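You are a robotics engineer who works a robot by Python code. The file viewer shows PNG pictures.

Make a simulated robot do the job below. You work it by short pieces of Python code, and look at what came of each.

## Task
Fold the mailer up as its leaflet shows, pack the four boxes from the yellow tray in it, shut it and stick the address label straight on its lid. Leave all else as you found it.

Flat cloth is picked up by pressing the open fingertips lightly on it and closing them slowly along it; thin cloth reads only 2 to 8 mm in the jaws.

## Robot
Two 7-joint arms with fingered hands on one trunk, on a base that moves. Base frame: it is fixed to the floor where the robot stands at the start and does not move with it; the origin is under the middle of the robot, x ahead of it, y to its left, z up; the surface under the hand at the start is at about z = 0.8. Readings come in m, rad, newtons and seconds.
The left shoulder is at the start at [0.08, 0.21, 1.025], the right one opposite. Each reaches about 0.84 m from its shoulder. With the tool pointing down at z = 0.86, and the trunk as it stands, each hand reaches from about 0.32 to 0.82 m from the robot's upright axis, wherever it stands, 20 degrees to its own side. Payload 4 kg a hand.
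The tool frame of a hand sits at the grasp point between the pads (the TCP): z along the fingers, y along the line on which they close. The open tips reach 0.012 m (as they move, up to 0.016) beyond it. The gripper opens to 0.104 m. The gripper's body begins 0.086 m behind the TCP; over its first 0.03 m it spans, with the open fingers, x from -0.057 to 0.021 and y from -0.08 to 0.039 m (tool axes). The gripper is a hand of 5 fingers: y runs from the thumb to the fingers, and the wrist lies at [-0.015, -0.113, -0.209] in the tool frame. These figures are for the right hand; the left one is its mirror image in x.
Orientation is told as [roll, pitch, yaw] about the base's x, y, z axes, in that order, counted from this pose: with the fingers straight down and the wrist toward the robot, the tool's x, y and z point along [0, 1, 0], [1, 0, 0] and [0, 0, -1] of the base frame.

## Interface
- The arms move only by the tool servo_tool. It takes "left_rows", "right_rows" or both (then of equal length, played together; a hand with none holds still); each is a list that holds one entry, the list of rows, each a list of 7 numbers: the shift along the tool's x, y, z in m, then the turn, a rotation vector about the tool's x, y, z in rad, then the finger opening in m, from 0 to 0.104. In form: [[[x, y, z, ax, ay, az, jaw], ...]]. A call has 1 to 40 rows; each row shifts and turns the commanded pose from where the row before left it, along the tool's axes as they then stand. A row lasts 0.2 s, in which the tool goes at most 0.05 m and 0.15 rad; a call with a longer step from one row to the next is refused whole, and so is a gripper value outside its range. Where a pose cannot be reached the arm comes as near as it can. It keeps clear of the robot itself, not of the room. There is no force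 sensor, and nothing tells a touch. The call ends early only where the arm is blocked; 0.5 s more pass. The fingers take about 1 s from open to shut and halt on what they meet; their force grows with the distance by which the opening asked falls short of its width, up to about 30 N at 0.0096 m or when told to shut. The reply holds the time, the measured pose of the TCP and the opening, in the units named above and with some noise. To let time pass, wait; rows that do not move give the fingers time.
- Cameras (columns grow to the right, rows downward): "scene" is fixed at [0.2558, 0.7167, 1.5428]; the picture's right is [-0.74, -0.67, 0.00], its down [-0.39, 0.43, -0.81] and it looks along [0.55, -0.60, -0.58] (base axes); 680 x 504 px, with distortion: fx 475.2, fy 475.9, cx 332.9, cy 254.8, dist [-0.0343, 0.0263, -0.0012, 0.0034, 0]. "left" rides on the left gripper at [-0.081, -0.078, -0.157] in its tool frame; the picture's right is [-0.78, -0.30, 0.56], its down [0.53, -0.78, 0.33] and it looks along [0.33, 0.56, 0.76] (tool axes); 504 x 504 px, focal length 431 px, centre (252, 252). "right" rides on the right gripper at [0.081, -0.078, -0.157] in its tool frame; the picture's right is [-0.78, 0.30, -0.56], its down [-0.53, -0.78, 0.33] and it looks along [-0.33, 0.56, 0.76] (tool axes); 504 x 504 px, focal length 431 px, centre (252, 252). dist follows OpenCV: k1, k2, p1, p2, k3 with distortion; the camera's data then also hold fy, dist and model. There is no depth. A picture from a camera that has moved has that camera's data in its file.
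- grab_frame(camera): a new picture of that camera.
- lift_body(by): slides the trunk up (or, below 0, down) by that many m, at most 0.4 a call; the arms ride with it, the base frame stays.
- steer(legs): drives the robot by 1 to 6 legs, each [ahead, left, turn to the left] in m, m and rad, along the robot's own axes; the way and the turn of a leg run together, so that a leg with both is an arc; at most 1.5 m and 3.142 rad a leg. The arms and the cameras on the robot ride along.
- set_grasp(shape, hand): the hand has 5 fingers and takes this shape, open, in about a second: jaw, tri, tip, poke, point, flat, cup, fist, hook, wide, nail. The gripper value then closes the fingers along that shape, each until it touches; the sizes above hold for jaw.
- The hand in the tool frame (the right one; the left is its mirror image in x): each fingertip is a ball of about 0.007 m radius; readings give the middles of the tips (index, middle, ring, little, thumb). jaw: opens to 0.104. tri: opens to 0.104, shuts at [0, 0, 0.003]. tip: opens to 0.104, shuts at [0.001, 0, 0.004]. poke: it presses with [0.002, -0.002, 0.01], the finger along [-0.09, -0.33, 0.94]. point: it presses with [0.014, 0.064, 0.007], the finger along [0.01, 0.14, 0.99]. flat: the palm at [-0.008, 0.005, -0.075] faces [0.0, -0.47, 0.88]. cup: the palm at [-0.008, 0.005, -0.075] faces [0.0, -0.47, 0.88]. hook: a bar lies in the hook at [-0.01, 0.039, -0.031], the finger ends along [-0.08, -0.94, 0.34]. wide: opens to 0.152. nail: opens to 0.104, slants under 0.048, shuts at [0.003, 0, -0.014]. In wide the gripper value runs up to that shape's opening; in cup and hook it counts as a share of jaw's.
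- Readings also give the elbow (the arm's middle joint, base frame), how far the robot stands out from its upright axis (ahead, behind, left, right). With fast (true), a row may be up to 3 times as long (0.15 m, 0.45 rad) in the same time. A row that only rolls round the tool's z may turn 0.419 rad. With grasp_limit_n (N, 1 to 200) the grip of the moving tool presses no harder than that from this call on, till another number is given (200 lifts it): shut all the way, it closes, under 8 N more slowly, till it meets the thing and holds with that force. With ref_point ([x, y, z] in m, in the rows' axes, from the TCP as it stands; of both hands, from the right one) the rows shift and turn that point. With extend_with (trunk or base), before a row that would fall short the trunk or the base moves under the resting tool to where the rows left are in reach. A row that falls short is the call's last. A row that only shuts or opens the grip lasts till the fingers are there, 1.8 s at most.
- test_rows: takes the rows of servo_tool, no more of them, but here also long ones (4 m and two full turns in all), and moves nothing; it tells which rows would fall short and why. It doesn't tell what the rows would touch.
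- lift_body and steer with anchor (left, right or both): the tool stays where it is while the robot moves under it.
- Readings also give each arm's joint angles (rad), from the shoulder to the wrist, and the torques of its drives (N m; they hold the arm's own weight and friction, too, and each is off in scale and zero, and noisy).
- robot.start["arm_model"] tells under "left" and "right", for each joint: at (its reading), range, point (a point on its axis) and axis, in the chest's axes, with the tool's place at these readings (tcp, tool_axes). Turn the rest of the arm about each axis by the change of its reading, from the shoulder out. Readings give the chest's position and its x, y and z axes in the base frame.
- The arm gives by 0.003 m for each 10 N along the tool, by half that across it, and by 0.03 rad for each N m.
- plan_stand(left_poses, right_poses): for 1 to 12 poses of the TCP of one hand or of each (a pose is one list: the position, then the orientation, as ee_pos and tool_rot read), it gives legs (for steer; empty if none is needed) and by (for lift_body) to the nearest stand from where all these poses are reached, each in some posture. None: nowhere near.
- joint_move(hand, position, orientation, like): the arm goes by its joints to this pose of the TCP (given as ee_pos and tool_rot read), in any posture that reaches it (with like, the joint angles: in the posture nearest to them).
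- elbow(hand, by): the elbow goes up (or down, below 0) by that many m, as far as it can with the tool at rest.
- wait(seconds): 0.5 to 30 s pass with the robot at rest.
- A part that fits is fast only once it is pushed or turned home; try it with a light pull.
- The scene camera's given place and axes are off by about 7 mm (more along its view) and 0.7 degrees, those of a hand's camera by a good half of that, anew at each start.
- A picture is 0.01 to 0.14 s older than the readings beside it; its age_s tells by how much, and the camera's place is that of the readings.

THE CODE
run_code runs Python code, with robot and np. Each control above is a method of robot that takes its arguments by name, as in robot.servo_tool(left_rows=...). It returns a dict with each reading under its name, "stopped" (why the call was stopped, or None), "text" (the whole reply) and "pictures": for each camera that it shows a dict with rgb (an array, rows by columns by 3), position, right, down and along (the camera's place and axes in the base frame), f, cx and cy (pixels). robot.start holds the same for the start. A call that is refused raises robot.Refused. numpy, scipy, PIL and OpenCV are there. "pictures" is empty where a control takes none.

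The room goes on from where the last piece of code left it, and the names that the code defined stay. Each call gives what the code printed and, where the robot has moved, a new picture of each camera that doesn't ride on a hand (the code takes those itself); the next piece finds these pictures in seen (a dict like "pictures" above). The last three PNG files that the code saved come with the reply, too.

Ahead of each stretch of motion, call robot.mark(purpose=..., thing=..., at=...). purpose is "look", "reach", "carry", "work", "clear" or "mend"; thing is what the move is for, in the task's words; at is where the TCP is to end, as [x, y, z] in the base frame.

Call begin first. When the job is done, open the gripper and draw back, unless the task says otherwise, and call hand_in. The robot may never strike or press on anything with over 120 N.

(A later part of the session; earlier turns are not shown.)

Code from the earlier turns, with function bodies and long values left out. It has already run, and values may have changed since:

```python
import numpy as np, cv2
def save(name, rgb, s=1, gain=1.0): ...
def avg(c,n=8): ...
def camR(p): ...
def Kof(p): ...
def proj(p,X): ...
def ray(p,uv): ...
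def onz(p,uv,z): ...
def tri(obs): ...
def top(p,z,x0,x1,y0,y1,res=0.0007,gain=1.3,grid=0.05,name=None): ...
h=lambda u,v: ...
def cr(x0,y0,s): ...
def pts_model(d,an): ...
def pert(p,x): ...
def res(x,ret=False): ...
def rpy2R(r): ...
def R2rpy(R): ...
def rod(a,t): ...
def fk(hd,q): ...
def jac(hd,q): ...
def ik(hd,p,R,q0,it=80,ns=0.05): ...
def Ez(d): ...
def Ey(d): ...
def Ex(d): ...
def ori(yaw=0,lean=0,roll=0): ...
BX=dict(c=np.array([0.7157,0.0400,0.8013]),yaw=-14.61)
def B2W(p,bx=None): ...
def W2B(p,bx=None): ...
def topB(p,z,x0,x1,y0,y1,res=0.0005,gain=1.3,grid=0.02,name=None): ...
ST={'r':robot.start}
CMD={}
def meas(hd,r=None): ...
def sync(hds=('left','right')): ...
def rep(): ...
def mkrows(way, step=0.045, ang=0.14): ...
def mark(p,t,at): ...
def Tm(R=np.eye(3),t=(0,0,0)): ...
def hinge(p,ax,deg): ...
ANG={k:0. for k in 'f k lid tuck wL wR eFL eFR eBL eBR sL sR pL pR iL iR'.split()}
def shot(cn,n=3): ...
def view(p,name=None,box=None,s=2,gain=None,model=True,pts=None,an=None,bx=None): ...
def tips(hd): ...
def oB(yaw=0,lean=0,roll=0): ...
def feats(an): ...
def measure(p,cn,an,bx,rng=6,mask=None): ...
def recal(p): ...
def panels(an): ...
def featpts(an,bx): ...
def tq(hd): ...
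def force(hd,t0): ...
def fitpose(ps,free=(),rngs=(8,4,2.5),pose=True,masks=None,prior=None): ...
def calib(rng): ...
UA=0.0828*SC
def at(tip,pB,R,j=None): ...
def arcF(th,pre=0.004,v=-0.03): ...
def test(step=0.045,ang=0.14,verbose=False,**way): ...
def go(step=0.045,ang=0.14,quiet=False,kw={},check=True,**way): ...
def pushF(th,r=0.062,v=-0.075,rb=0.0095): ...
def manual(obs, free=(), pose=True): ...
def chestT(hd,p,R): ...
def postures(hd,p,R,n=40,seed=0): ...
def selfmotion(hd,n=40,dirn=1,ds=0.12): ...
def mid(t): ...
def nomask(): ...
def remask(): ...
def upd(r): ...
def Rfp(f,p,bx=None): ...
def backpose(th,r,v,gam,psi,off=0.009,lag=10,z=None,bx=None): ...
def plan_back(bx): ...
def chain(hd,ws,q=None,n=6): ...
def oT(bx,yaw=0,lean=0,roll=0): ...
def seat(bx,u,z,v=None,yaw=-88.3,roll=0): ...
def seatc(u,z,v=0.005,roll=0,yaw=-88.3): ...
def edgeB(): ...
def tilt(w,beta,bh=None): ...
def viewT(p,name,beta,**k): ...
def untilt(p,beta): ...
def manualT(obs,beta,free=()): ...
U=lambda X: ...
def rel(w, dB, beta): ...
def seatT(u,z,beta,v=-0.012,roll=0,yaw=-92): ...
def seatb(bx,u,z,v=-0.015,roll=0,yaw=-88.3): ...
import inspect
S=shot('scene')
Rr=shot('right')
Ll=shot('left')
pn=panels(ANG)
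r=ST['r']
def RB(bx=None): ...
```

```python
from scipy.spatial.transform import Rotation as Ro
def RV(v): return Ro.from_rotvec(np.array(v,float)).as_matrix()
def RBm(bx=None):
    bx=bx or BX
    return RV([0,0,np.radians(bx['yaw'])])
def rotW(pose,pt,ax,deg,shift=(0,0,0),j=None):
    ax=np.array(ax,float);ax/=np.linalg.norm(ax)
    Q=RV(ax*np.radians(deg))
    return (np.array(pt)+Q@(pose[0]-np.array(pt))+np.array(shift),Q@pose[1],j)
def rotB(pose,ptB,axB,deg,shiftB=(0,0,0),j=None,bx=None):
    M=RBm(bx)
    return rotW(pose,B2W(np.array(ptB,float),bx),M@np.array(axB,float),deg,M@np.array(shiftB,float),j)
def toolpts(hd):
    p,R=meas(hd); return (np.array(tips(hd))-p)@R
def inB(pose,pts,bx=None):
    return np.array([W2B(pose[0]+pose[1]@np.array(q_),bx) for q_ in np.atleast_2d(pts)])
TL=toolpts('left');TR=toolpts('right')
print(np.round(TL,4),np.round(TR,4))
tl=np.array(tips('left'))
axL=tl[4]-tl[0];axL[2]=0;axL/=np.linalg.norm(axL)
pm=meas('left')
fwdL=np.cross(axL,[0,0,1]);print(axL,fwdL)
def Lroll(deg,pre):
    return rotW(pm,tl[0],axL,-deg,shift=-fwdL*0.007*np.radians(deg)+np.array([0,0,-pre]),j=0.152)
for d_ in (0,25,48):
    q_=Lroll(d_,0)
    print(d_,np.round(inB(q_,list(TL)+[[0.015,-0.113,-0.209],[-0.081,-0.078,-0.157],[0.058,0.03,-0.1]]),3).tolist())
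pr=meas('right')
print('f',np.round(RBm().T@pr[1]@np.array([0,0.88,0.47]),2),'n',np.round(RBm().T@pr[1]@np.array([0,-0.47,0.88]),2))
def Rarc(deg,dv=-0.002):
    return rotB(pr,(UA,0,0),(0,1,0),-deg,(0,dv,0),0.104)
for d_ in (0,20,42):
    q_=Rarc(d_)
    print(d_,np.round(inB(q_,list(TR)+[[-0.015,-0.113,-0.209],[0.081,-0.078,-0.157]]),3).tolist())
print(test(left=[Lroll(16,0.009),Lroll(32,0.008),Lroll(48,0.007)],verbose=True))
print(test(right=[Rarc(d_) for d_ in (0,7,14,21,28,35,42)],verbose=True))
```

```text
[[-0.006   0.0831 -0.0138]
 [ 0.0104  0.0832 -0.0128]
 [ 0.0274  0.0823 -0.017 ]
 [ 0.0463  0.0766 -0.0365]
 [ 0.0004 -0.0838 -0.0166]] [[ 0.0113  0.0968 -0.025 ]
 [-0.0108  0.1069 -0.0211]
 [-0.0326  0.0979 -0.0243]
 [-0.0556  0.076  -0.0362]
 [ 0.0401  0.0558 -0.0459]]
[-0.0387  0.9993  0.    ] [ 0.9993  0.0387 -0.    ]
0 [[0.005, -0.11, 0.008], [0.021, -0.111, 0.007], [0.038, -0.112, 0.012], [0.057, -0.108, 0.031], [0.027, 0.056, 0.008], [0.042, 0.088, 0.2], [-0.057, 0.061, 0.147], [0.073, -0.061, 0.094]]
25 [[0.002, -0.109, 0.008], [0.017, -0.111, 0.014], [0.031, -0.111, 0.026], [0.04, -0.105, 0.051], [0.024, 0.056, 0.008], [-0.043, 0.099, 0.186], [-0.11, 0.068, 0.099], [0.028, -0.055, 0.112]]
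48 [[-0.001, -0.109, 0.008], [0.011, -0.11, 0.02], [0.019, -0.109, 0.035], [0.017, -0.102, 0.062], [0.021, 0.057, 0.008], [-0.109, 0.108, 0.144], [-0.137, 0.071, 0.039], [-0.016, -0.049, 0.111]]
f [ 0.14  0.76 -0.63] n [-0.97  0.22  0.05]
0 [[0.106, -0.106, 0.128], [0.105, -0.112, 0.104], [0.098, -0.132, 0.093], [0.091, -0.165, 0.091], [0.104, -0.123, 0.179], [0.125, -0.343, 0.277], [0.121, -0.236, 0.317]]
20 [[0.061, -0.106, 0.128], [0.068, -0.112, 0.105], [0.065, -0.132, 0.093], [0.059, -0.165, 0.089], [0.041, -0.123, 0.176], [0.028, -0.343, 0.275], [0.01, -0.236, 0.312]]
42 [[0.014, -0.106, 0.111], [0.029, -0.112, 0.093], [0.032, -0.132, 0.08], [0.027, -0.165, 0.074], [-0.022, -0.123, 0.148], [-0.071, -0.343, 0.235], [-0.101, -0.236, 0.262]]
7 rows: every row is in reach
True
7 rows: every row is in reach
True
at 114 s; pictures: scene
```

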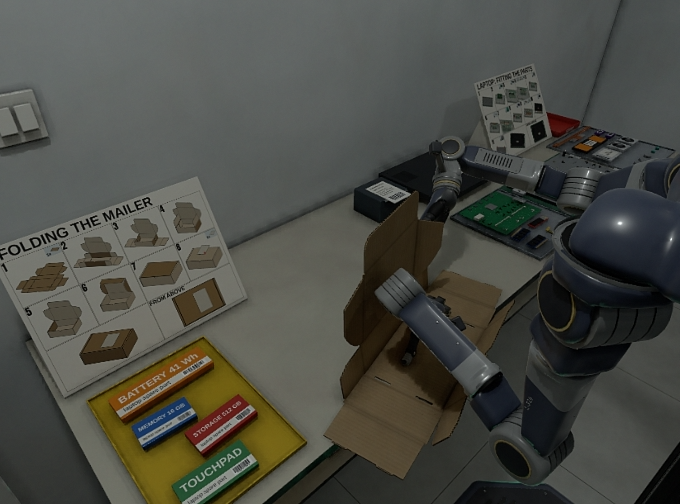

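```python
IDXn=np.array([-0.006,0.083,-0.013])
R0l=CMD['left'][1].copy()
tip0=tl[0].copy(); tip0[2]=0.8022+0.008
def Lpiv(yaw,roll,lean,pre):
    # lean: thumb up ; roll: toward robot ; yaw CCW, all about the index tip
    R=RV([0,0,np.radians(yaw)])@RV(-axL*np.radians(roll))@RV(fwdL*np.radians(lean))@R0l
    sh=-(RV([0,0,np.radians(yaw/2)])@fwdL)*0.007*np.radians(roll)
    return (tip0+sh-np.array([0,0,pre])-R@IDXn,R,0.152)
for a_ in [(0,0,0,0.011),(0,4,4.5,0.011),(16,13,4.5,0.011),(33,22,4.5,0.011)]:
    q_=Lpiv(*a_)
    print(a_,np.round(inB(q_,list(TL)+[[0.015,-0.113,-0.209],[-0.081,-0.078,-0.157],[0.058,0.03,-0.1],[-0.021,-0.08,-0.1]]),3).tolist())
print(np.round(Lpiv(0,0,0,0.011)[0]-CMD['left'][0],4))
wl=[Lpiv(0,4,4.5,0.011),Lpiv(8,9,4.5,0.011),Lpiv(16,13,4.5,0.011),Lpiv(25,18,4.5,0.011),Lpiv(33,22,4.5,0.011)]
wr=[Rarc(0,0.001)]+[Rarc(0,0)]*4
print(test(left=wl,right=wr,verbose=True))
```

```text
(0, 0, 0, 0.011) [[0.005, -0.11, -0.002], [0.021, -0.112, -0.003], [0.038, -0.113, 0.001], [0.058, -0.109, 0.02], [0.03, 0.055, 0.001], [0.048, 0.083, 0.193], [-0.051, 0.059, 0.141], [0.074, -0.064, 0.084], [0.008, 0.054, 0.084]]
(0, 4, 4.5, 0.011) [[0.004, -0.11, -0.002], [0.021, -0.112, -0.002], [0.037, -0.113, 0.003], [0.055, -0.111, 0.025], [0.028, 0.055, 0.014], [0.031, 0.069, 0.209], [-0.064, 0.049, 0.147], [0.067, -0.07, 0.092], [0.0, 0.048, 0.095]]
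(16, 13, 4.5, 0.011) [[0.003, -0.11, -0.002], [0.019, -0.107, 0.001], [0.034, -0.104, 0.008], [0.047, -0.098, 0.032], [-0.022, 0.054, 0.014], [-0.053, 0.064, 0.206], [-0.128, 0.02, 0.132], [0.037, -0.057, 0.1], [-0.059, 0.038, 0.09]]
(33, 22, 4.5, 0.011) [[0.002, -0.11, -0.002], [0.016, -0.103, 0.003], [0.028, -0.097, 0.013], [0.035, -0.088, 0.039], [-0.072, 0.038, 0.014], [-0.132, 0.026, 0.199], [-0.179, -0.033, 0.113], [0.004, -0.057, 0.105], [-0.113, 0.007, 0.083]]
[ 0.0043 -0.0006  0.0004]
9 rows: every row is in reach
True
at 114 s; pictures: scene
```

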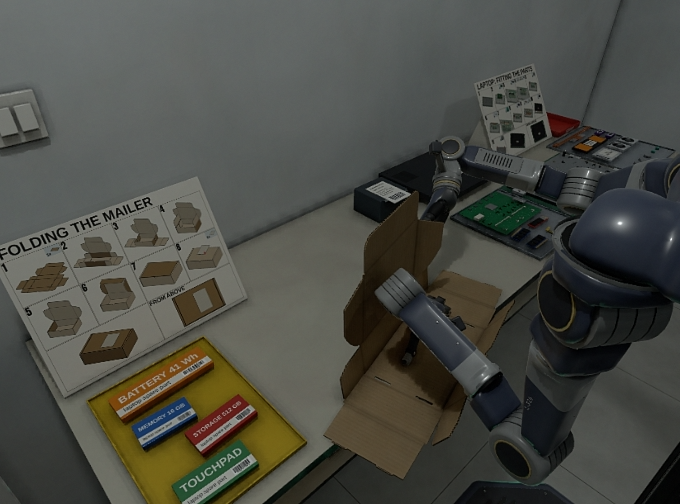

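```python
mark('mend','mailer back wall: ease the caught right fingers, swing the holding hand clear of the lid',Lpiv(31,20,4.5,0.011)[0])
Lk=(CMD['left'][0],CMD['left'][1],0.152)
wl=[Lk,Lk,Lpiv(0,4,4.5,0.011),Lpiv(8,9,4.5,0.011),Lpiv(16,13,4.5,0.011),Lpiv(24,17,4.5,0.011),Lpiv(31,20,4.5,0.011)]
wr=[Rarc(0,-0.001)]+[Rarc(0,-0.001)]*6
go(left=wl,right=wr)
print(tq('left'),tq('right'))
print(np.round([W2B(p_) for p_ in tips('left')],4));print(np.round([W2B(p_) for p_ in tips('right')],4))
S=shot('scene');Rr=shot('right');Ll=shot('left')
view(S,'s.png',box=(280,130,600,504),s=3,gain=1.2)
view(Rr,'r.png')
view(Ll,'l.png')
```

```text
left B [-0.0255 -0.0324 -0.0027] err mm [-0.5 -1.8  4.8] rot [-1.3 -0.9 -0.2] gap 0.1516 q [-0.9  -0.22  0.14  2.03 -0.22 -1.17 -0.18]
right B [ 0.0289 -0.1548  0.171 ] err mm [ 1.2 -1.5  1.9] rot [-0.   0.  -0.2] gap 0.0001 q [ 0.49  1.05 -1.09  1.02  1.86 -1.82  0.31]
t 116.5 stopped None base [0.1974, 0.0248, -0.103] chest [0.2048, 0.0246, 1.2046]
[ 0.88 -1.15 -0.69  3.15 -0.07 -0.41 -0.14] [ 0.34 14.42  3.87  3.63  1.09 -0.49 -0.13]
[[ 0.0015 -0.1128  0.0065]
 [ 0.0164 -0.103   0.0094]
 [ 0.0286 -0.0986  0.0193]
 [ 0.0365 -0.0896  0.0443]
 [-0.0666  0.0398  0.0147]]
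[[ 0.1072 -0.1072  0.1296]
 [ 0.1049 -0.1131  0.1059]
 [ 0.0994 -0.133   0.0949]
 [ 0.0919 -0.166   0.093 ]
 [ 0.1063 -0.1243  0.1809]]
at 116 s; pictures: scene, s.png, r.png, l.png
```

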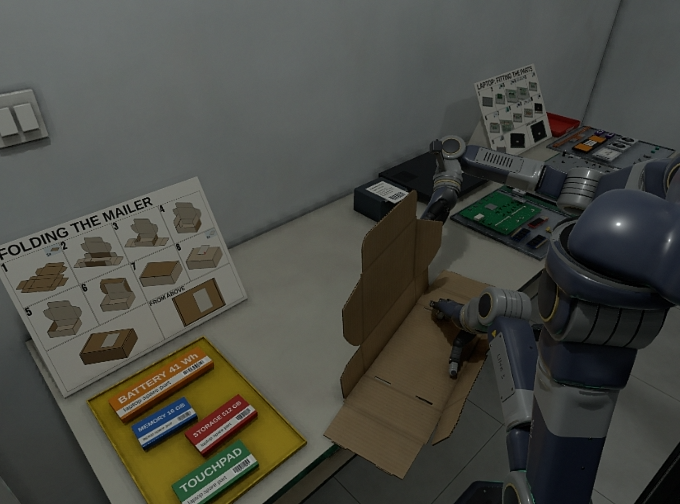

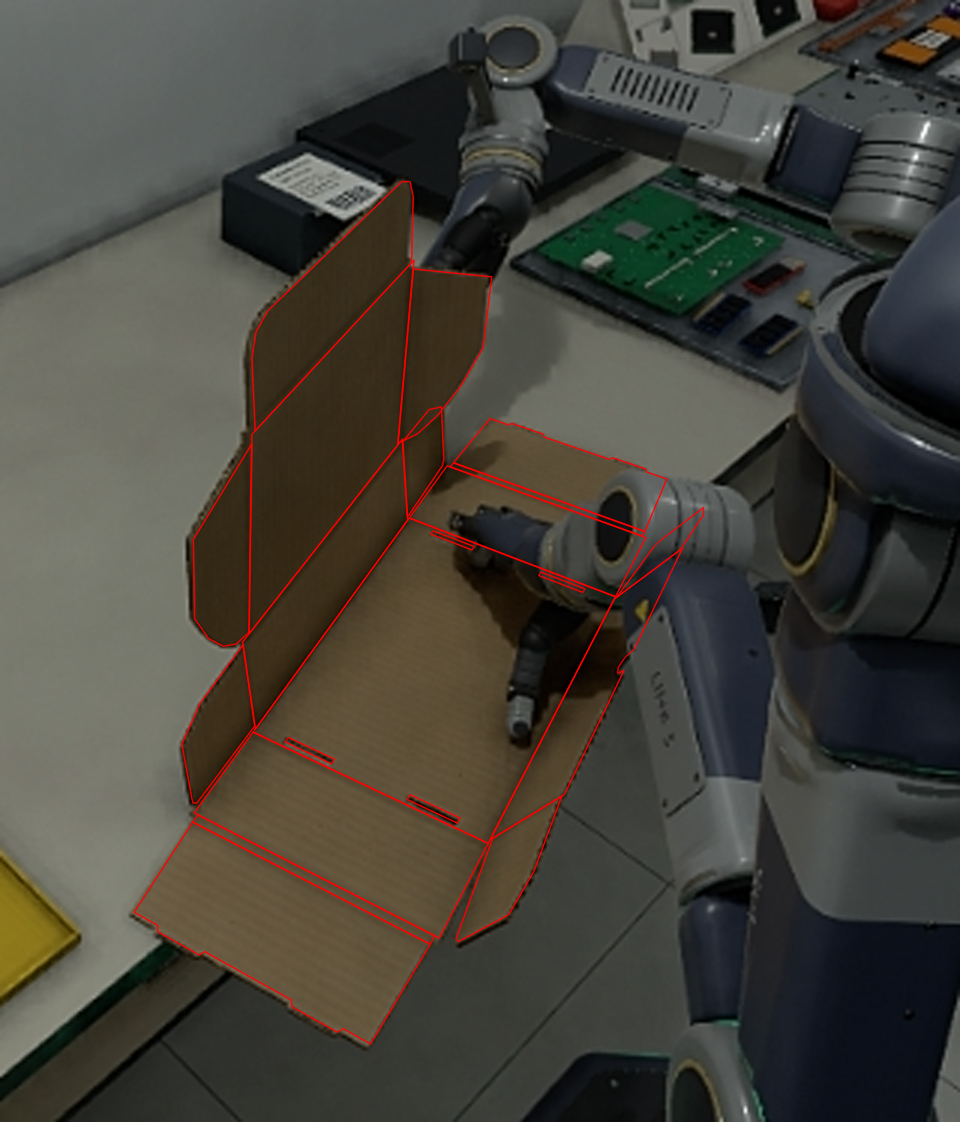

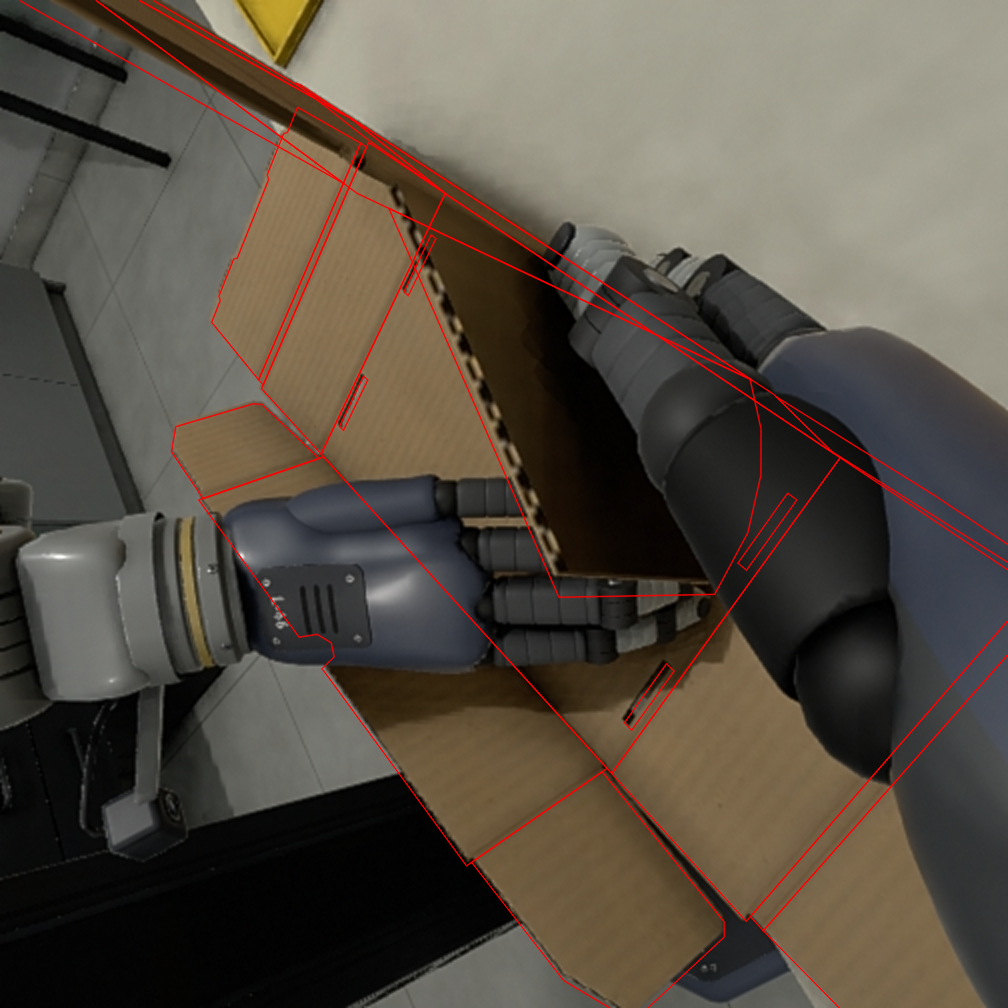

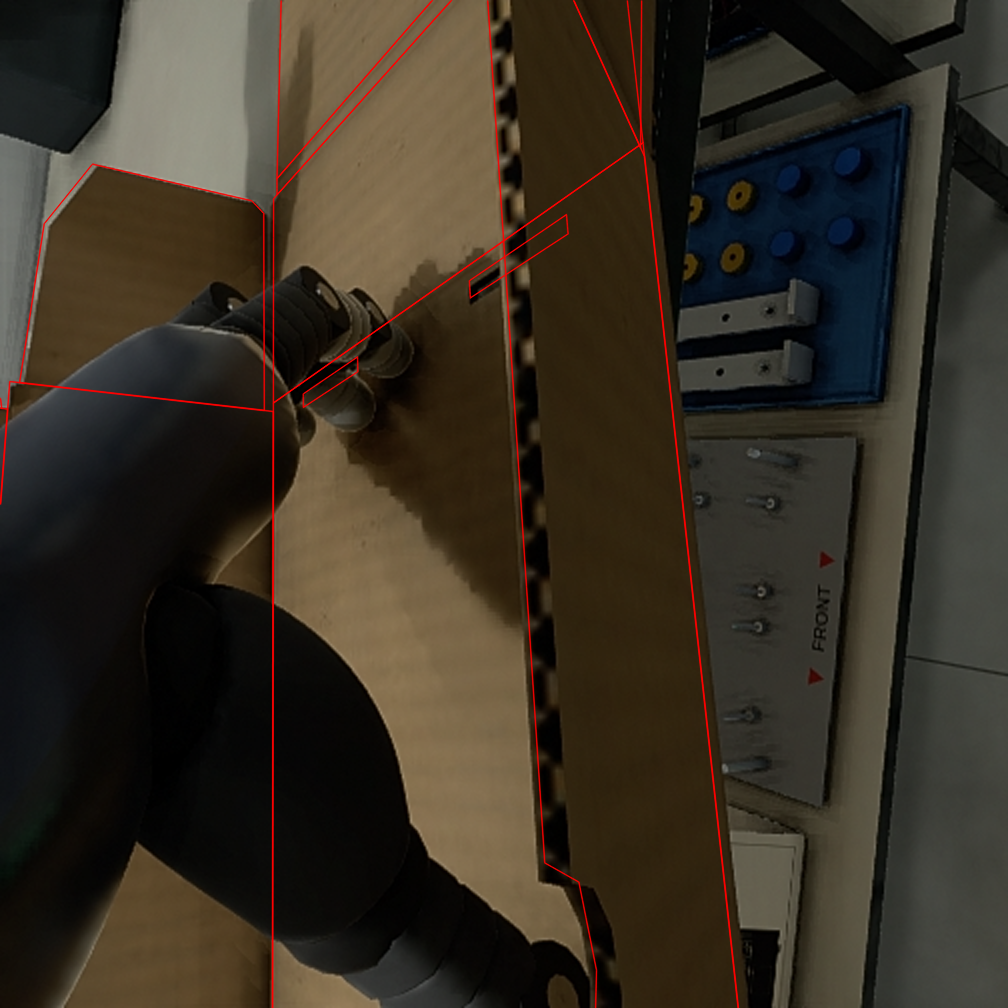

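```python
pr=(CMD['right'][0].copy(),CMD['right'][1].copy(),0.104)
midB=inB(pr,TR[1])[0]
def Rarc2(deg,gam,dv,dr=0):
    q_=rotB(pr,midB,(0.036,0,1),gam,(0,dv,dr),0.104)
    return rotB(q_,(UA,0,0),(0,1,0),-deg,(0,0,0),0.104)
for a_ in [(0,0,0),(0,13,0.0),(25,13,0.01,-0.005),(45,15,0.01,-0.005)]:
    q_=Rarc2(*a_)
    print(a_,np.round(inB(q_,list(TR)+[[-0.015,-0.113,-0.209]]),3).tolist())
wr=[Rarc2(5,3,0),Rarc2(10,7,0),Rarc2(15,11,0.002),Rarc2(20,14,0.006,-0.002),Rarc2(25,15,0.010,-0.005)]
print(test(right=wr+[Rarc2(35,15,0.01,-0.005),Rarc2(48,15,0.01,-0.005)],verbose=True))
mark('work','mailer back wall: crease it past upright',wr[-1][0])
go(right=wr)
print(tq('left'),tq('right'))
print(np.round([W2B(p_) for p_ in tips('left')],4));print(np.round([W2B(p_) for p_ in tips('right')],4))
S=shot('scene');Rr=shot('right');Ll=shot('left')
ANG['k']=102;ANG['lid']=15
try: fitpose([S],free=('k','lid','tuck'),rngs=(12,6,3))
except Exception as e: print(e)
print(BX,ANG)
view(S,'s.png',box=(280,130,600,504),s=3,gain=1.2)
view(Rr,'r.png')
```

```text
(0, 0, 0) [[0.106, -0.105, 0.128], [0.105, -0.111, 0.104], [0.098, -0.131, 0.093], [0.091, -0.164, 0.091], [0.104, -0.122, 0.179], [0.125, -0.342, 0.277]]
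(0, 13, 0.0) [[0.105, -0.105, 0.128], [0.105, -0.111, 0.104], [0.103, -0.132, 0.093], [0.103, -0.166, 0.091], [0.106, -0.123, 0.179], [0.177, -0.333, 0.275]]
(25, 13, 0.01, -0.005) [[0.051, -0.095, 0.121], [0.061, -0.101, 0.099], [0.064, -0.122, 0.089], [0.065, -0.156, 0.087], [0.03, -0.113, 0.168], [0.054, -0.323, 0.285]]
(45, 15, 0.01, -0.005) [[0.011, -0.095, 0.103], [0.028, -0.101, 0.086], [0.035, -0.122, 0.078], [0.038, -0.156, 0.077], [-0.024, -0.113, 0.141], [-0.036, -0.32, 0.263]]
9 rows: every row is in reach
True
left B [-0.025  -0.033  -0.0026] err mm [ 0.  -2.4  4.9] rot [-1.6 -1.  -0.1] gap 0.1513 q [-0.9  -0.22  0.14  2.04 -0.22 -1.16 -0.18]
right B [-0.0218 -0.1648  0.1356] err mm [ 2.2 -2.4  4.4] rot [ 0.8 -0.  -0.9] gap 0.0959 q [ 0.68  0.94 -1.16  1.38  1.68 -1.74 -0.02]
t 118.0 stopped None base [0.1973, 0.0247, -0.103] chest [0.2022, 0.0235, 1.2045]
[ 0.77 -1.3  -0.83  2.21  0.33 -0.14 -0.21] [-2.37  9.86  2.7   4.43  1.26  0.24 -0.11]
[[ 0.0027 -0.1095  0.0056]
 [ 0.0178 -0.1056  0.0106]
 [ 0.0292 -0.099   0.0199]
 [ 0.037  -0.0899  0.0449]
 [-0.0662  0.0393  0.0143]]
[[ 0.0529 -0.0992  0.1265]
 [ 0.0609 -0.1039  0.104 ]
 [ 0.0673 -0.1251  0.0942]
 [ 0.0691 -0.159   0.0922]
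 [ 0.0345 -0.1159  0.1756]]
fit [334] {'c': array([0.5621, 0.0669, 0.8022]), 'yaw': np.float64(11.418980055791376)} {'k': 104.5, 'lid': 7.1, 'tuck': 18.9} rms 0.78
{'c': array([0.5621, 0.0669, 0.8022]), 'yaw': np.float64(11.418980055791376)} {'f': np.float64(62.43626446566225), 'k': np.float64(104.48343396293598), 'lid': np.float64(7.088565683742979), 'tuck': np.float64(18.90368468946142), 'wL': 0.0, 'wR': np.float64(35.59738236623801), 'eFL': np.float64(-6.021535018944239), 'eFR': -6, 'eBL': np.float64(-0.665571241386157), 'eBR': np.float64(-1.461663594103597), 'sL': 0, 'sR': 0, 'pL': 0.0, 'pR': 0.0, 'iL': 0.0, 'iR': 0.0}
at 118 s; pictures: scene, s.png, r.png
```

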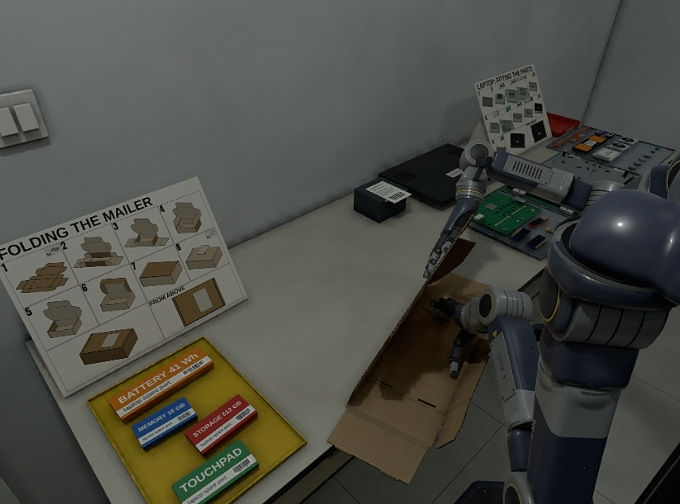

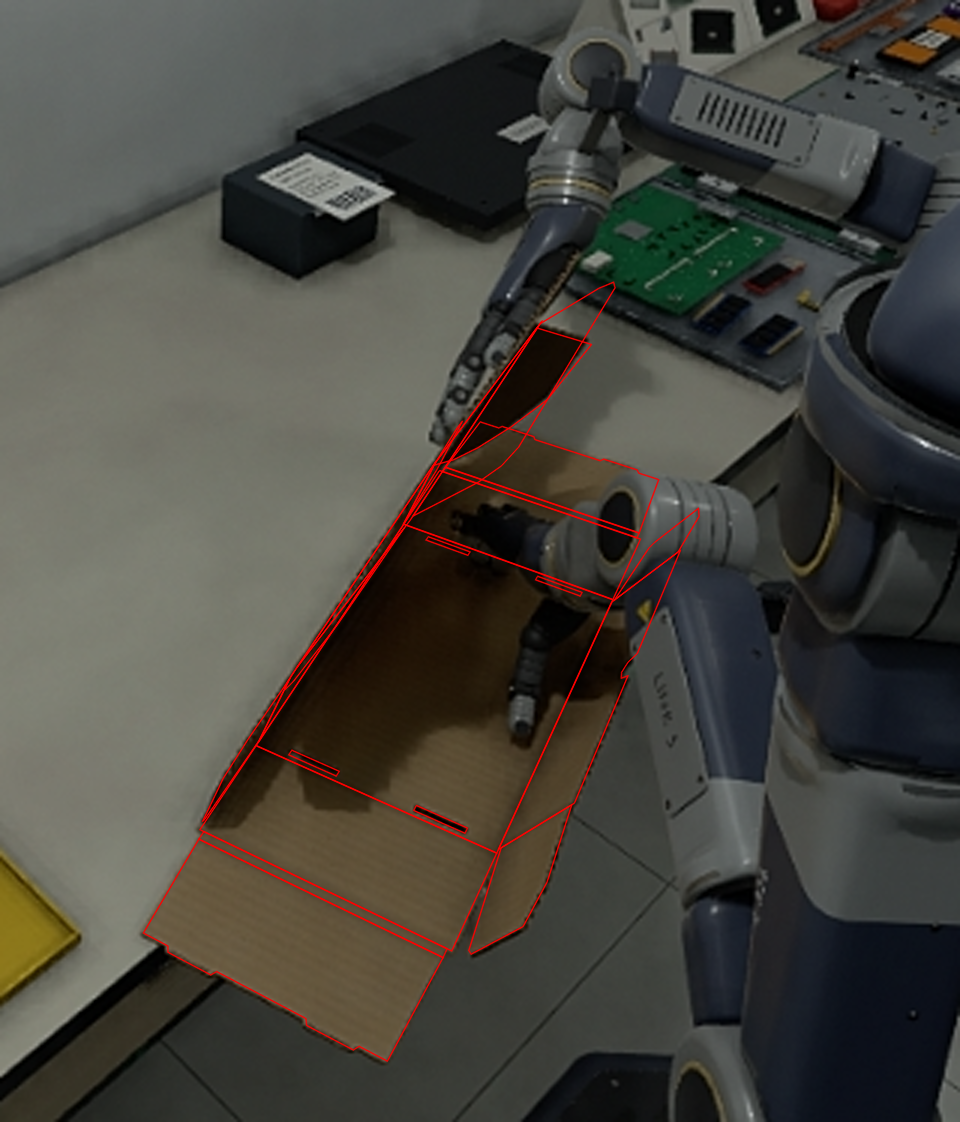

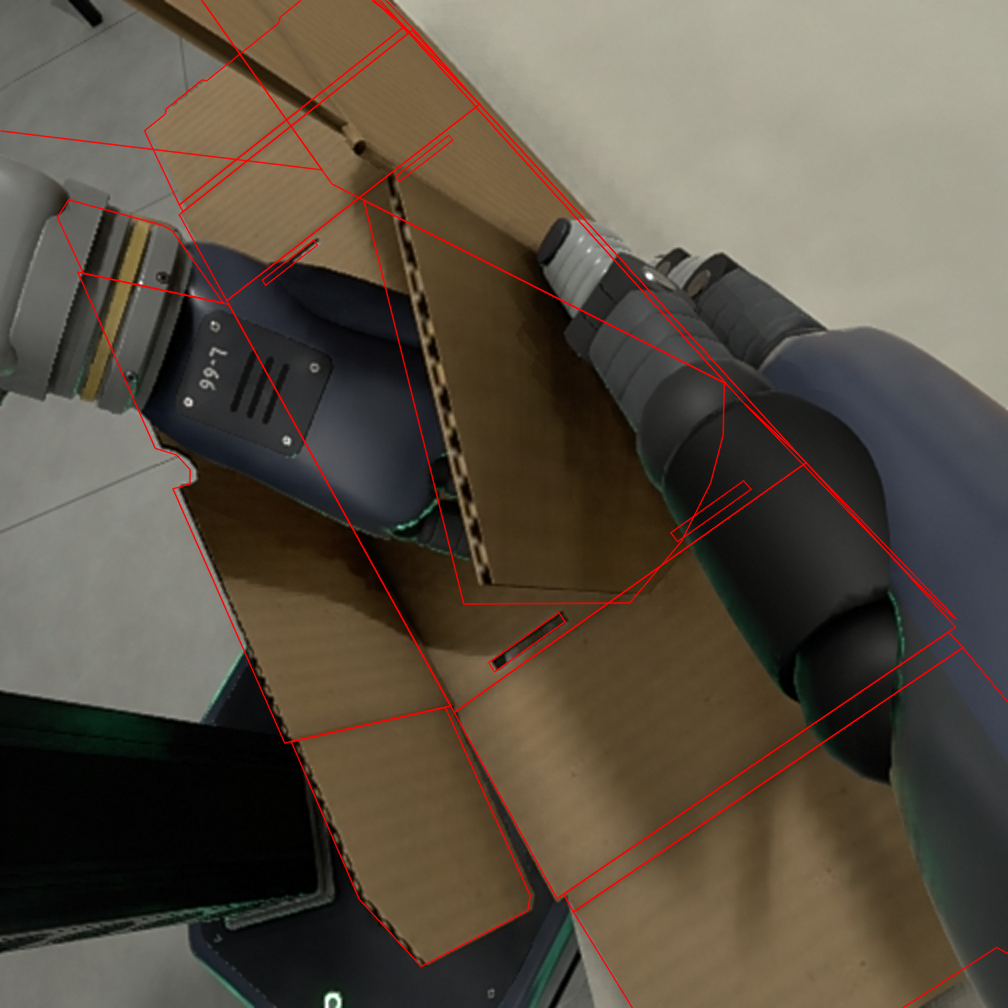

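```python
ANG['tuck']=-3;ANG['lid']=5
fitpose([S,Rr,Ll],free=('k','lid','wR','f'),rngs=(8,4,2.5))
print(BX,{k_:round(float(v_),1) for k_,v_ in ANG.items()})
print(np.round([W2B(p_) for p_ in tips('left')],4));print(np.round([W2B(p_) for p_ in tips('right')],4))
def rel(pB,th):
    th=np.radians(th);d_=np.array(pB)-np.array([UA,0,0])
    return np.round([d_[0]*np.cos(th)+d_[2]*np.sin(th),d_[1],d_[0]*np.sin(th)-d_[2]*np.cos(th)],4)
print([rel(W2B(p_),ANG['k']).tolist() for p_ in tips('right')])
view(Rr,'r.png');view(Ll,'l.png');view(S,'s.png',box=(380,170,500,300),s=8,gain=1.6,model=False)
```

```text
fit [270, 121, 61] {'c': array([0.5623, 0.0665, 0.8022]), 'yaw': np.float64(11.26267155946766)} {'k': 104.1, 'lid': 5.4, 'wR': 36.0, 'f': 62.5} rms 0.98
{'c': array([0.5623, 0.0665, 0.8022]), 'yaw': np.float64(11.26267155946766)} {'f': 62.5, 'k': 104.1, 'lid': 5.4, 'tuck': -3.0, 'wL': 0.0, 'wR': 36.0, 'eFL': -6.0, 'eFR': -6.0, 'eBL': -0.7, 'eBR': -1.5, 'sL': 0.0, 'sR': 0.0, 'pL': 0.0, 'pR': 0.0, 'iL': 0.0, 'iR': 0.0}
[[ 0.0026 -0.1157  0.0056]
 [ 0.0178 -0.1122  0.0106]
 [ 0.0294 -0.106   0.0199]
 [ 0.0375 -0.097   0.0449]
 [-0.0621  0.035   0.0143]]
[[ 0.0531 -0.1068  0.1265]
 [ 0.0609 -0.1117  0.104 ]
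 [ 0.0668 -0.1331  0.0942]
 [ 0.0676 -0.167   0.0922]
 [ 0.0342 -0.123   0.1756]]
[[0.1297, -0.1068, 0.0031], [0.1059, -0.1117, 0.0052], [0.095, -0.1331, 0.0085], [0.0929, -0.167, 0.0088], [0.1819, -0.123, -0.0032]]
at 118 s; pictures: r.png, l.png, s.png
```

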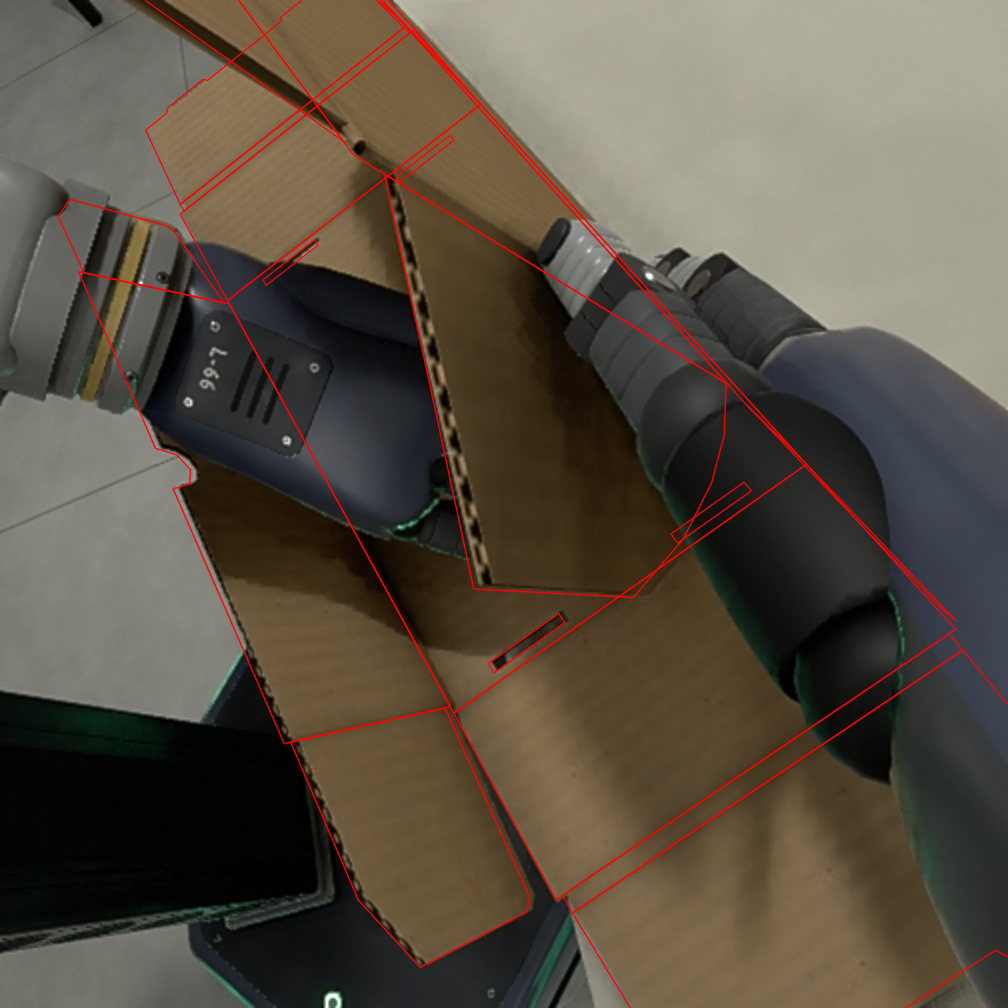

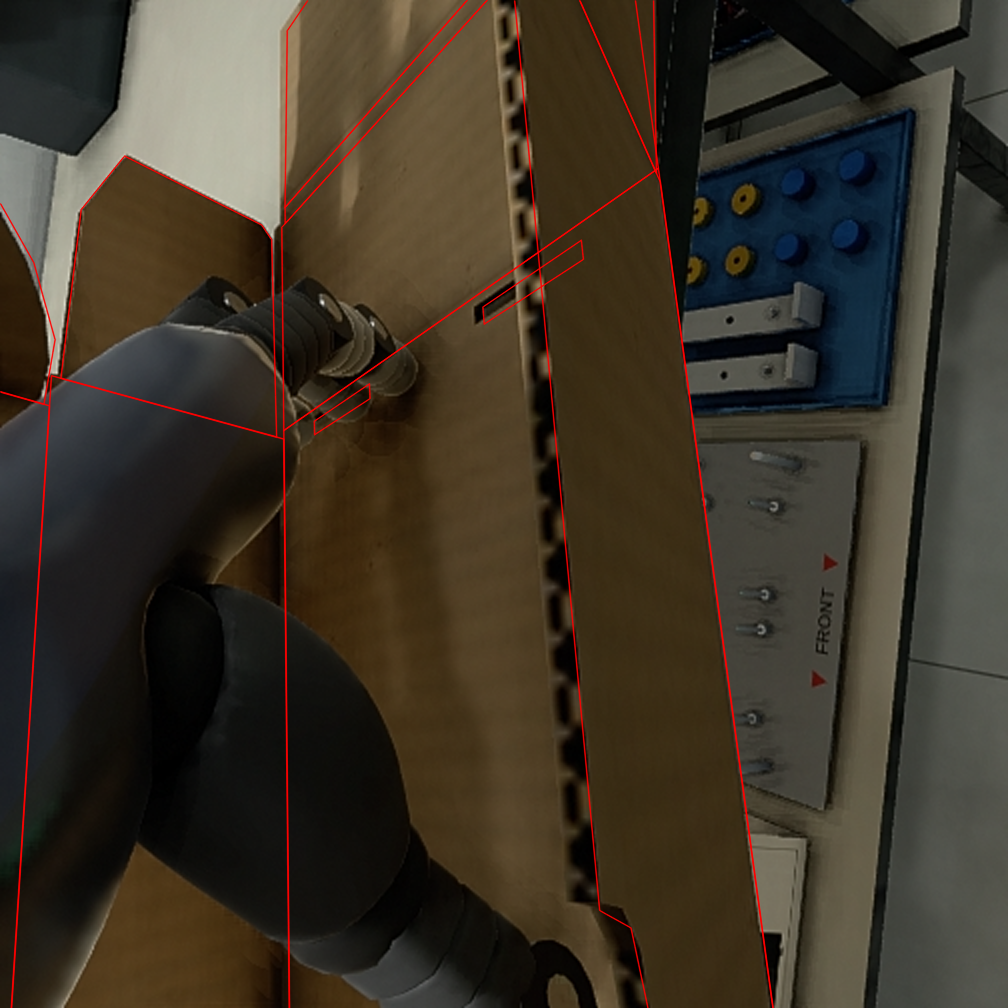

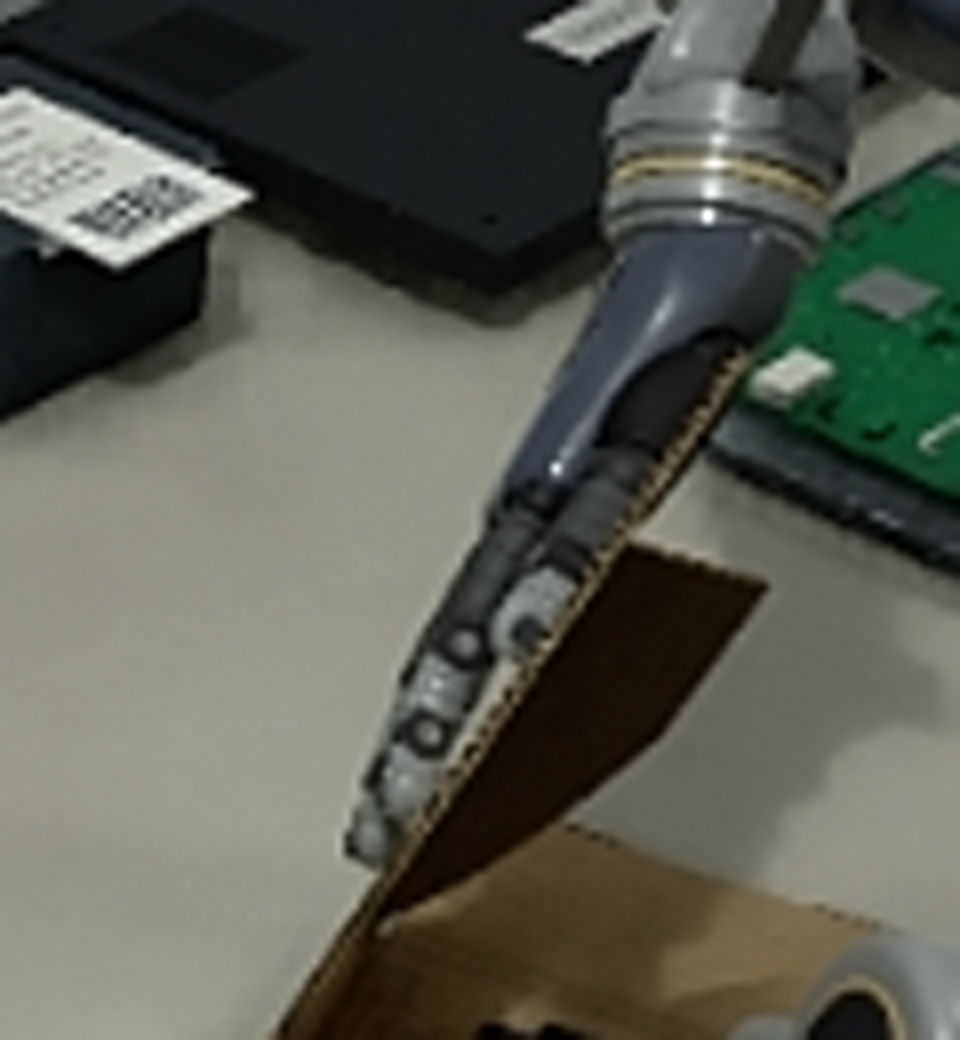

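```python
pc=(CMD['right'][0].copy(),CMD['right'][1].copy(),0.104)
pmr=meas('right')
pr=(0.35*pc[0]+0.65*pmr[0],pc[1],0.104)
def Rarc3(deg): return rotB(pr,(UA,0,0),(0,1,0),-deg,(0,0,0),0.104)
wr=[Rarc3(d_) for d_ in (4,9,14,19)]
mark('work','mailer back wall: crease it past upright',wr[-1][0])
go(right=wr)
print(tq('left'),tq('right'))
S=shot('scene');Rr=shot('right');Ll=shot('left')
ANG['k']=123
fitpose([S,Rr,Ll],free=('k','lid'),rngs=(8,4,2.5))
print(np.round([W2B(p_) for p_ in tips('left')],4));print([rel(W2B(p_),ANG['k']).tolist() for p_ in tips('right')])
view(S,'s.png',box=(280,130,600,504),s=3,gain=1.2)
view(Rr,'r.png');view(Ll,'l.png')
```

```text
left B [-0.0217 -0.0372 -0.0022] err mm [ 1.3 -1.2  5.3] rot [-1.5 -1.1  0.2] gap 0.152 q [-0.89 -0.22  0.14  2.03 -0.22 -1.16 -0.18]
right B [-0.0609 -0.1705  0.096 ] err mm [ 1.1 -1.1  3.7] rot [ 0.1  0.3 -0.1] gap 0.0959 q [ 1.01  0.72 -1.3   1.7   1.47 -1.62 -0.24]
t 119.4 stopped None base [0.1974, 0.0249, -0.103] chest [0.2027, 0.0258, 1.2037]
[ 0.04 -0.94 -1.57  2.65  0.67  0.05 -0.31] [-0.31  9.1   3.27  3.81  0.87  0.13 -0.09]
fit [258, 96, 51] {'c': array([0.5629, 0.0666, 0.8022]), 'yaw': np.float64(11.236643228573927)} {'k': 122.2, 'lid': 6.4} rms 0.81
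[[ 0.0024 -0.1171  0.0067]
 [ 0.0189 -0.1107  0.011 ]
 [ 0.0305 -0.1044  0.0203]
 [ 0.0385 -0.0954  0.0453]
 [-0.0618  0.036   0.0147]]
[[0.1301, -0.106, 0.0011], [0.1057, -0.1109, 0.005], [0.0957, -0.1326, 0.0072], [0.0939, -0.1665, 0.0081], [0.1806, -0.1224, -0.0053]]
at 119 s; pictures: scene, s.png, r.png, l.png
```

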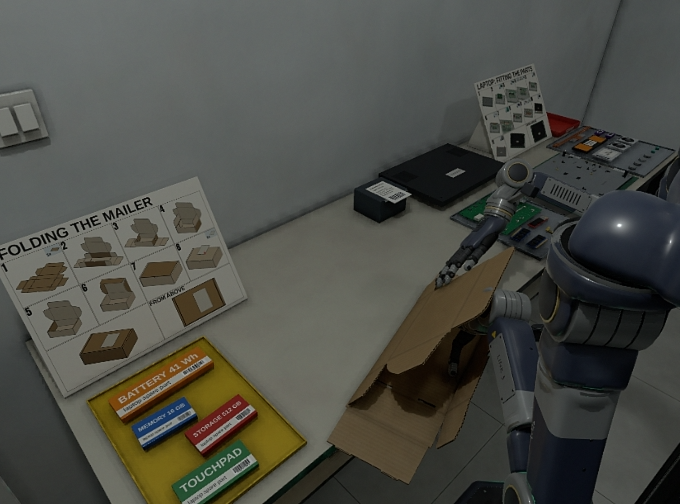

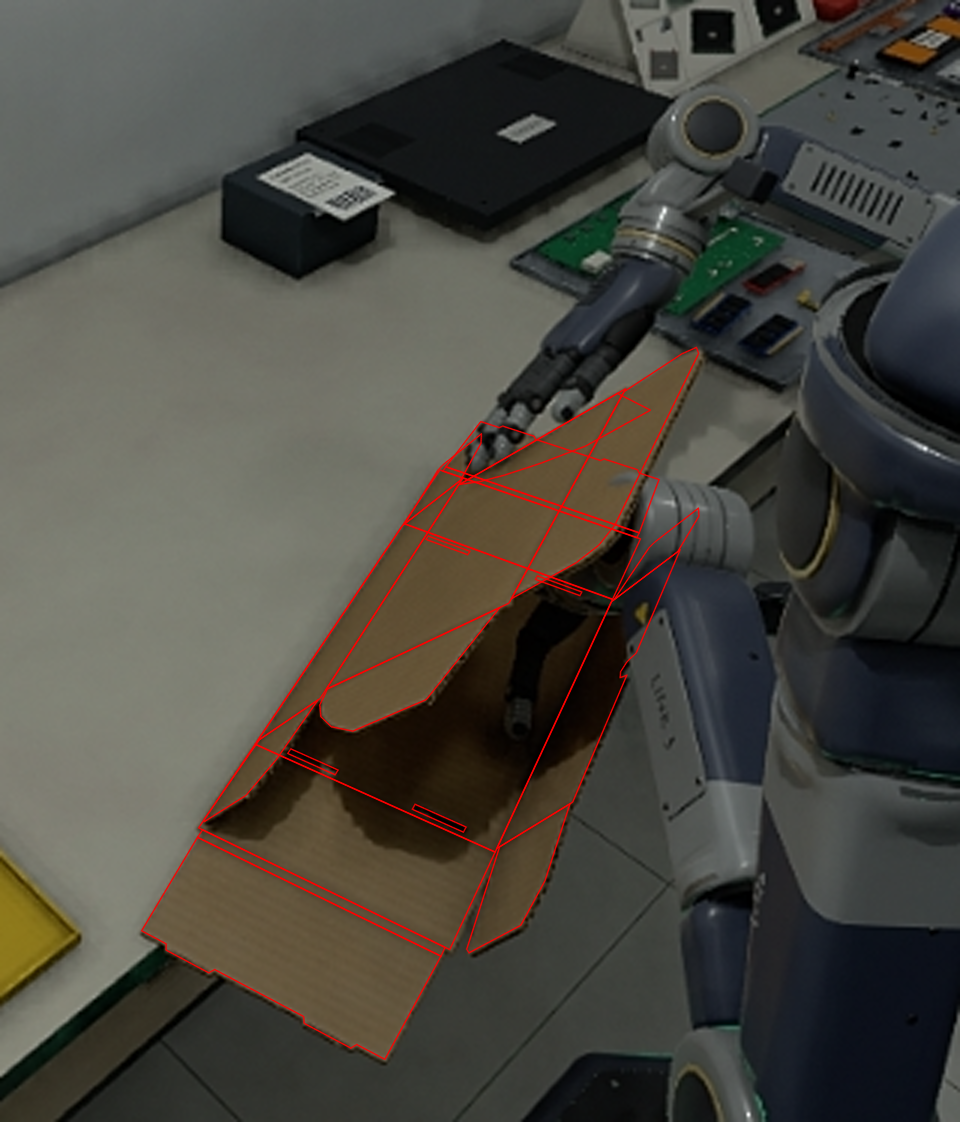

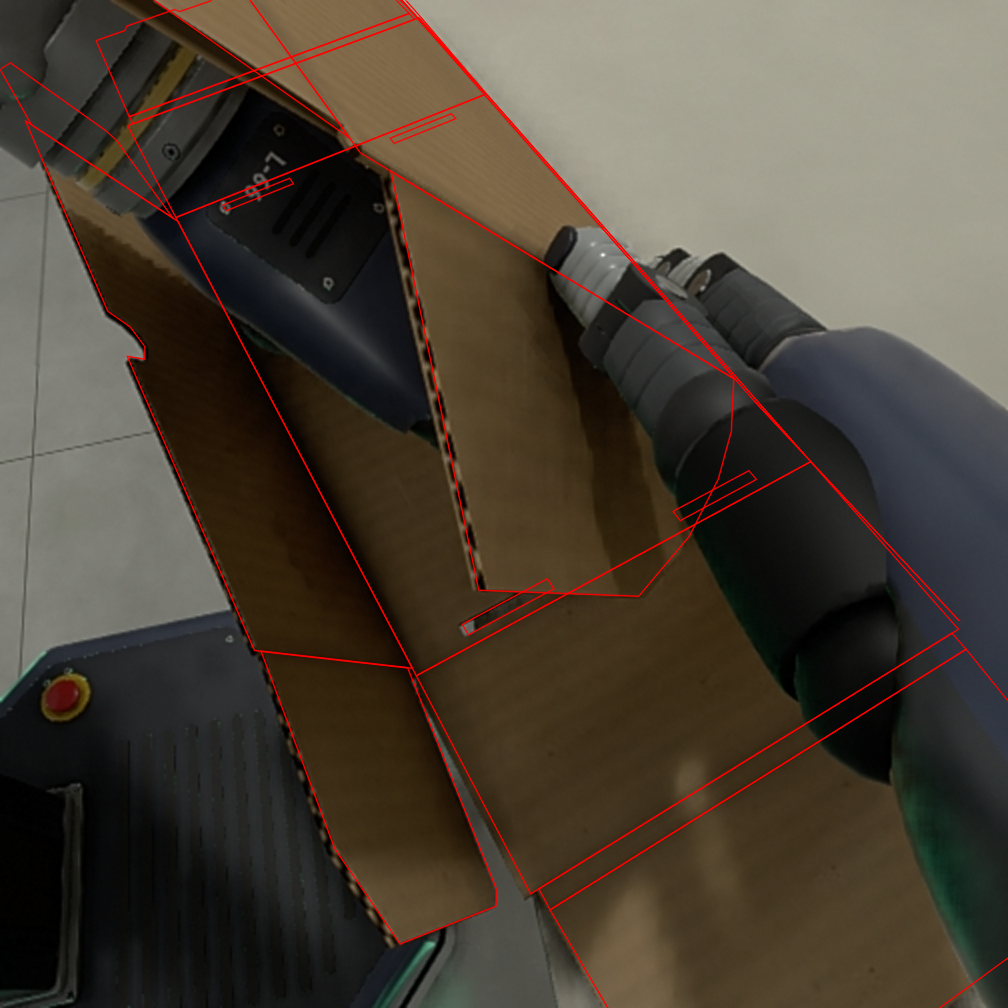

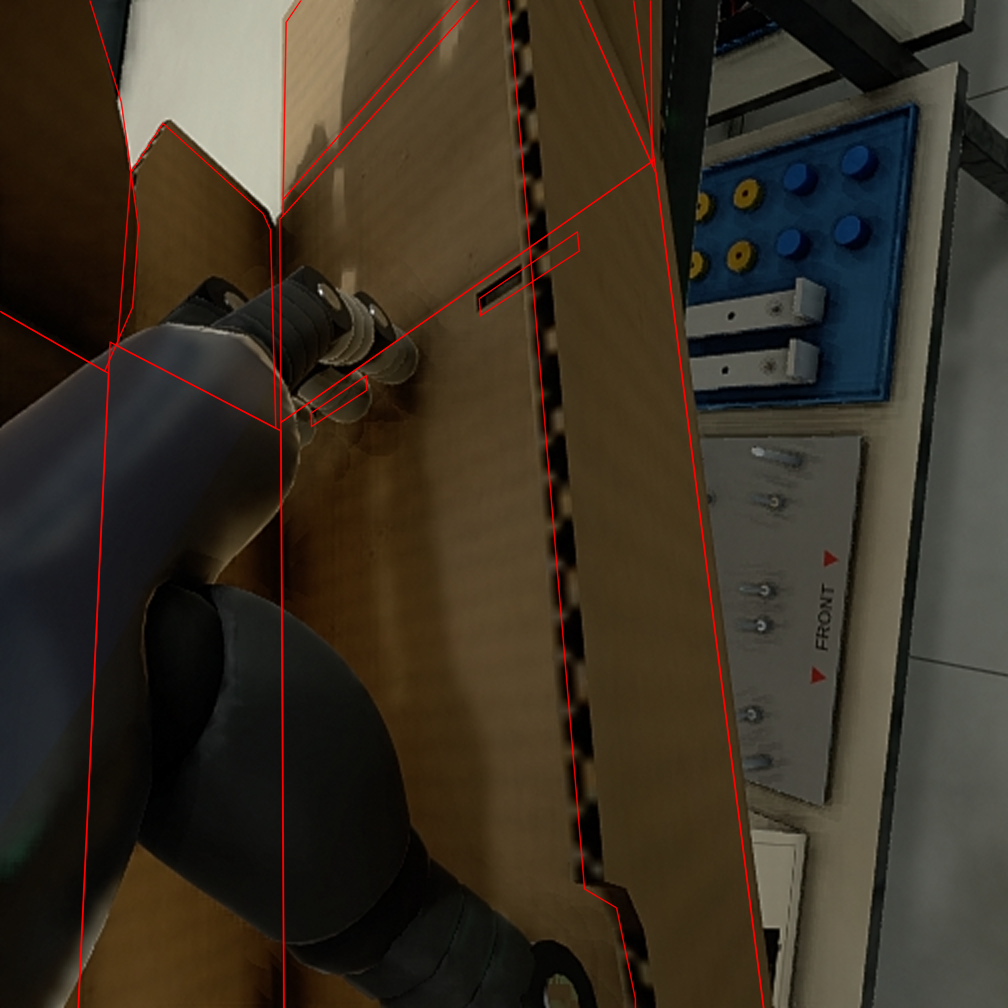

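```python
pr=(CMD['right'][0].copy(),CMD['right'][1].copy(),0.104)
thp=122.2
idxB=inB(pr,TR[0])[0]
upw=np.array([np.cos(np.radians(thp+6)),0,np.sin(np.radians(thp+6))])
nw=np.array([-np.sin(np.radians(thp+6)),0,np.cos(np.radians(thp+6))])
def Rback(th,dg,dv,dpsi=0,dr=0):
    q_=rotB(pr,idxB,nw,dpsi)
    q_=rotB(q_,idxB,upw,dg,np.array([0,dv,0])+dr*upw)
    return rotB(q_,(UA,0,0),(0,1,0),thp-th,(0,0,0),0.104)
cand=[Rback(112,0,0),Rback(100,-4,-0.001),Rback(90,-9,-0.002),Rback(80,-15,-0.003),Rback(70,-23,-0.005),Rback(61,-30,-0.01),Rback(56,-36,-0.04),Rback(58,-40,-0.085,0,0.01)]
for q_ in cand: print(np.round(inB(q_,list(TR)+[[-0.015,-0.113,-0.209]]),3).tolist())
print(test(right=cand,verbose=True))
```

```text
[[0.033, -0.104, 0.118], [0.046, -0.11, 0.098], [0.051, -0.131, 0.088], [0.052, -0.165, 0.087], [0.006, -0.122, 0.162], [0.012, -0.33, 0.283]]
[[0.058, -0.105, 0.125], [0.067, -0.111, 0.103], [0.068, -0.132, 0.092], [0.067, -0.166, 0.09], [0.04, -0.122, 0.174], [0.057, -0.334, 0.287]]
[[0.081, -0.106, 0.128], [0.085, -0.113, 0.104], [0.082, -0.133, 0.093], [0.078, -0.167, 0.091], [0.069, -0.123, 0.178], [0.087, -0.338, 0.285]]
[[0.103, -0.107, 0.126], [0.102, -0.114, 0.102], [0.095, -0.134, 0.092], [0.087, -0.167, 0.09], [0.099, -0.123, 0.178], [0.112, -0.34, 0.282]]
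[[0.124, -0.109, 0.12], [0.119, -0.116, 0.097], [0.108, -0.135, 0.089], [0.095, -0.166, 0.09], [0.127, -0.124, 0.173], [0.129, -0.34, 0.28]]
[[0.143, -0.114, 0.112], [0.133, -0.121, 0.091], [0.118, -0.139, 0.085], [0.103, -0.168, 0.09], [0.152, -0.128, 0.164], [0.147, -0.339, 0.28]]
[[0.152, -0.144, 0.106], [0.14, -0.151, 0.086], [0.123, -0.167, 0.083], [0.105, -0.195, 0.09], [0.165, -0.156, 0.158], [0.151, -0.361, 0.284]]
[[0.153, -0.189, 0.118], [0.141, -0.196, 0.097], [0.123, -0.211, 0.094], [0.104, -0.238, 0.101], [0.163, -0.2, 0.17], [0.132, -0.4, 0.302]]
14 rows: every row is in reach
True
at 119 s; pictures: scene
```

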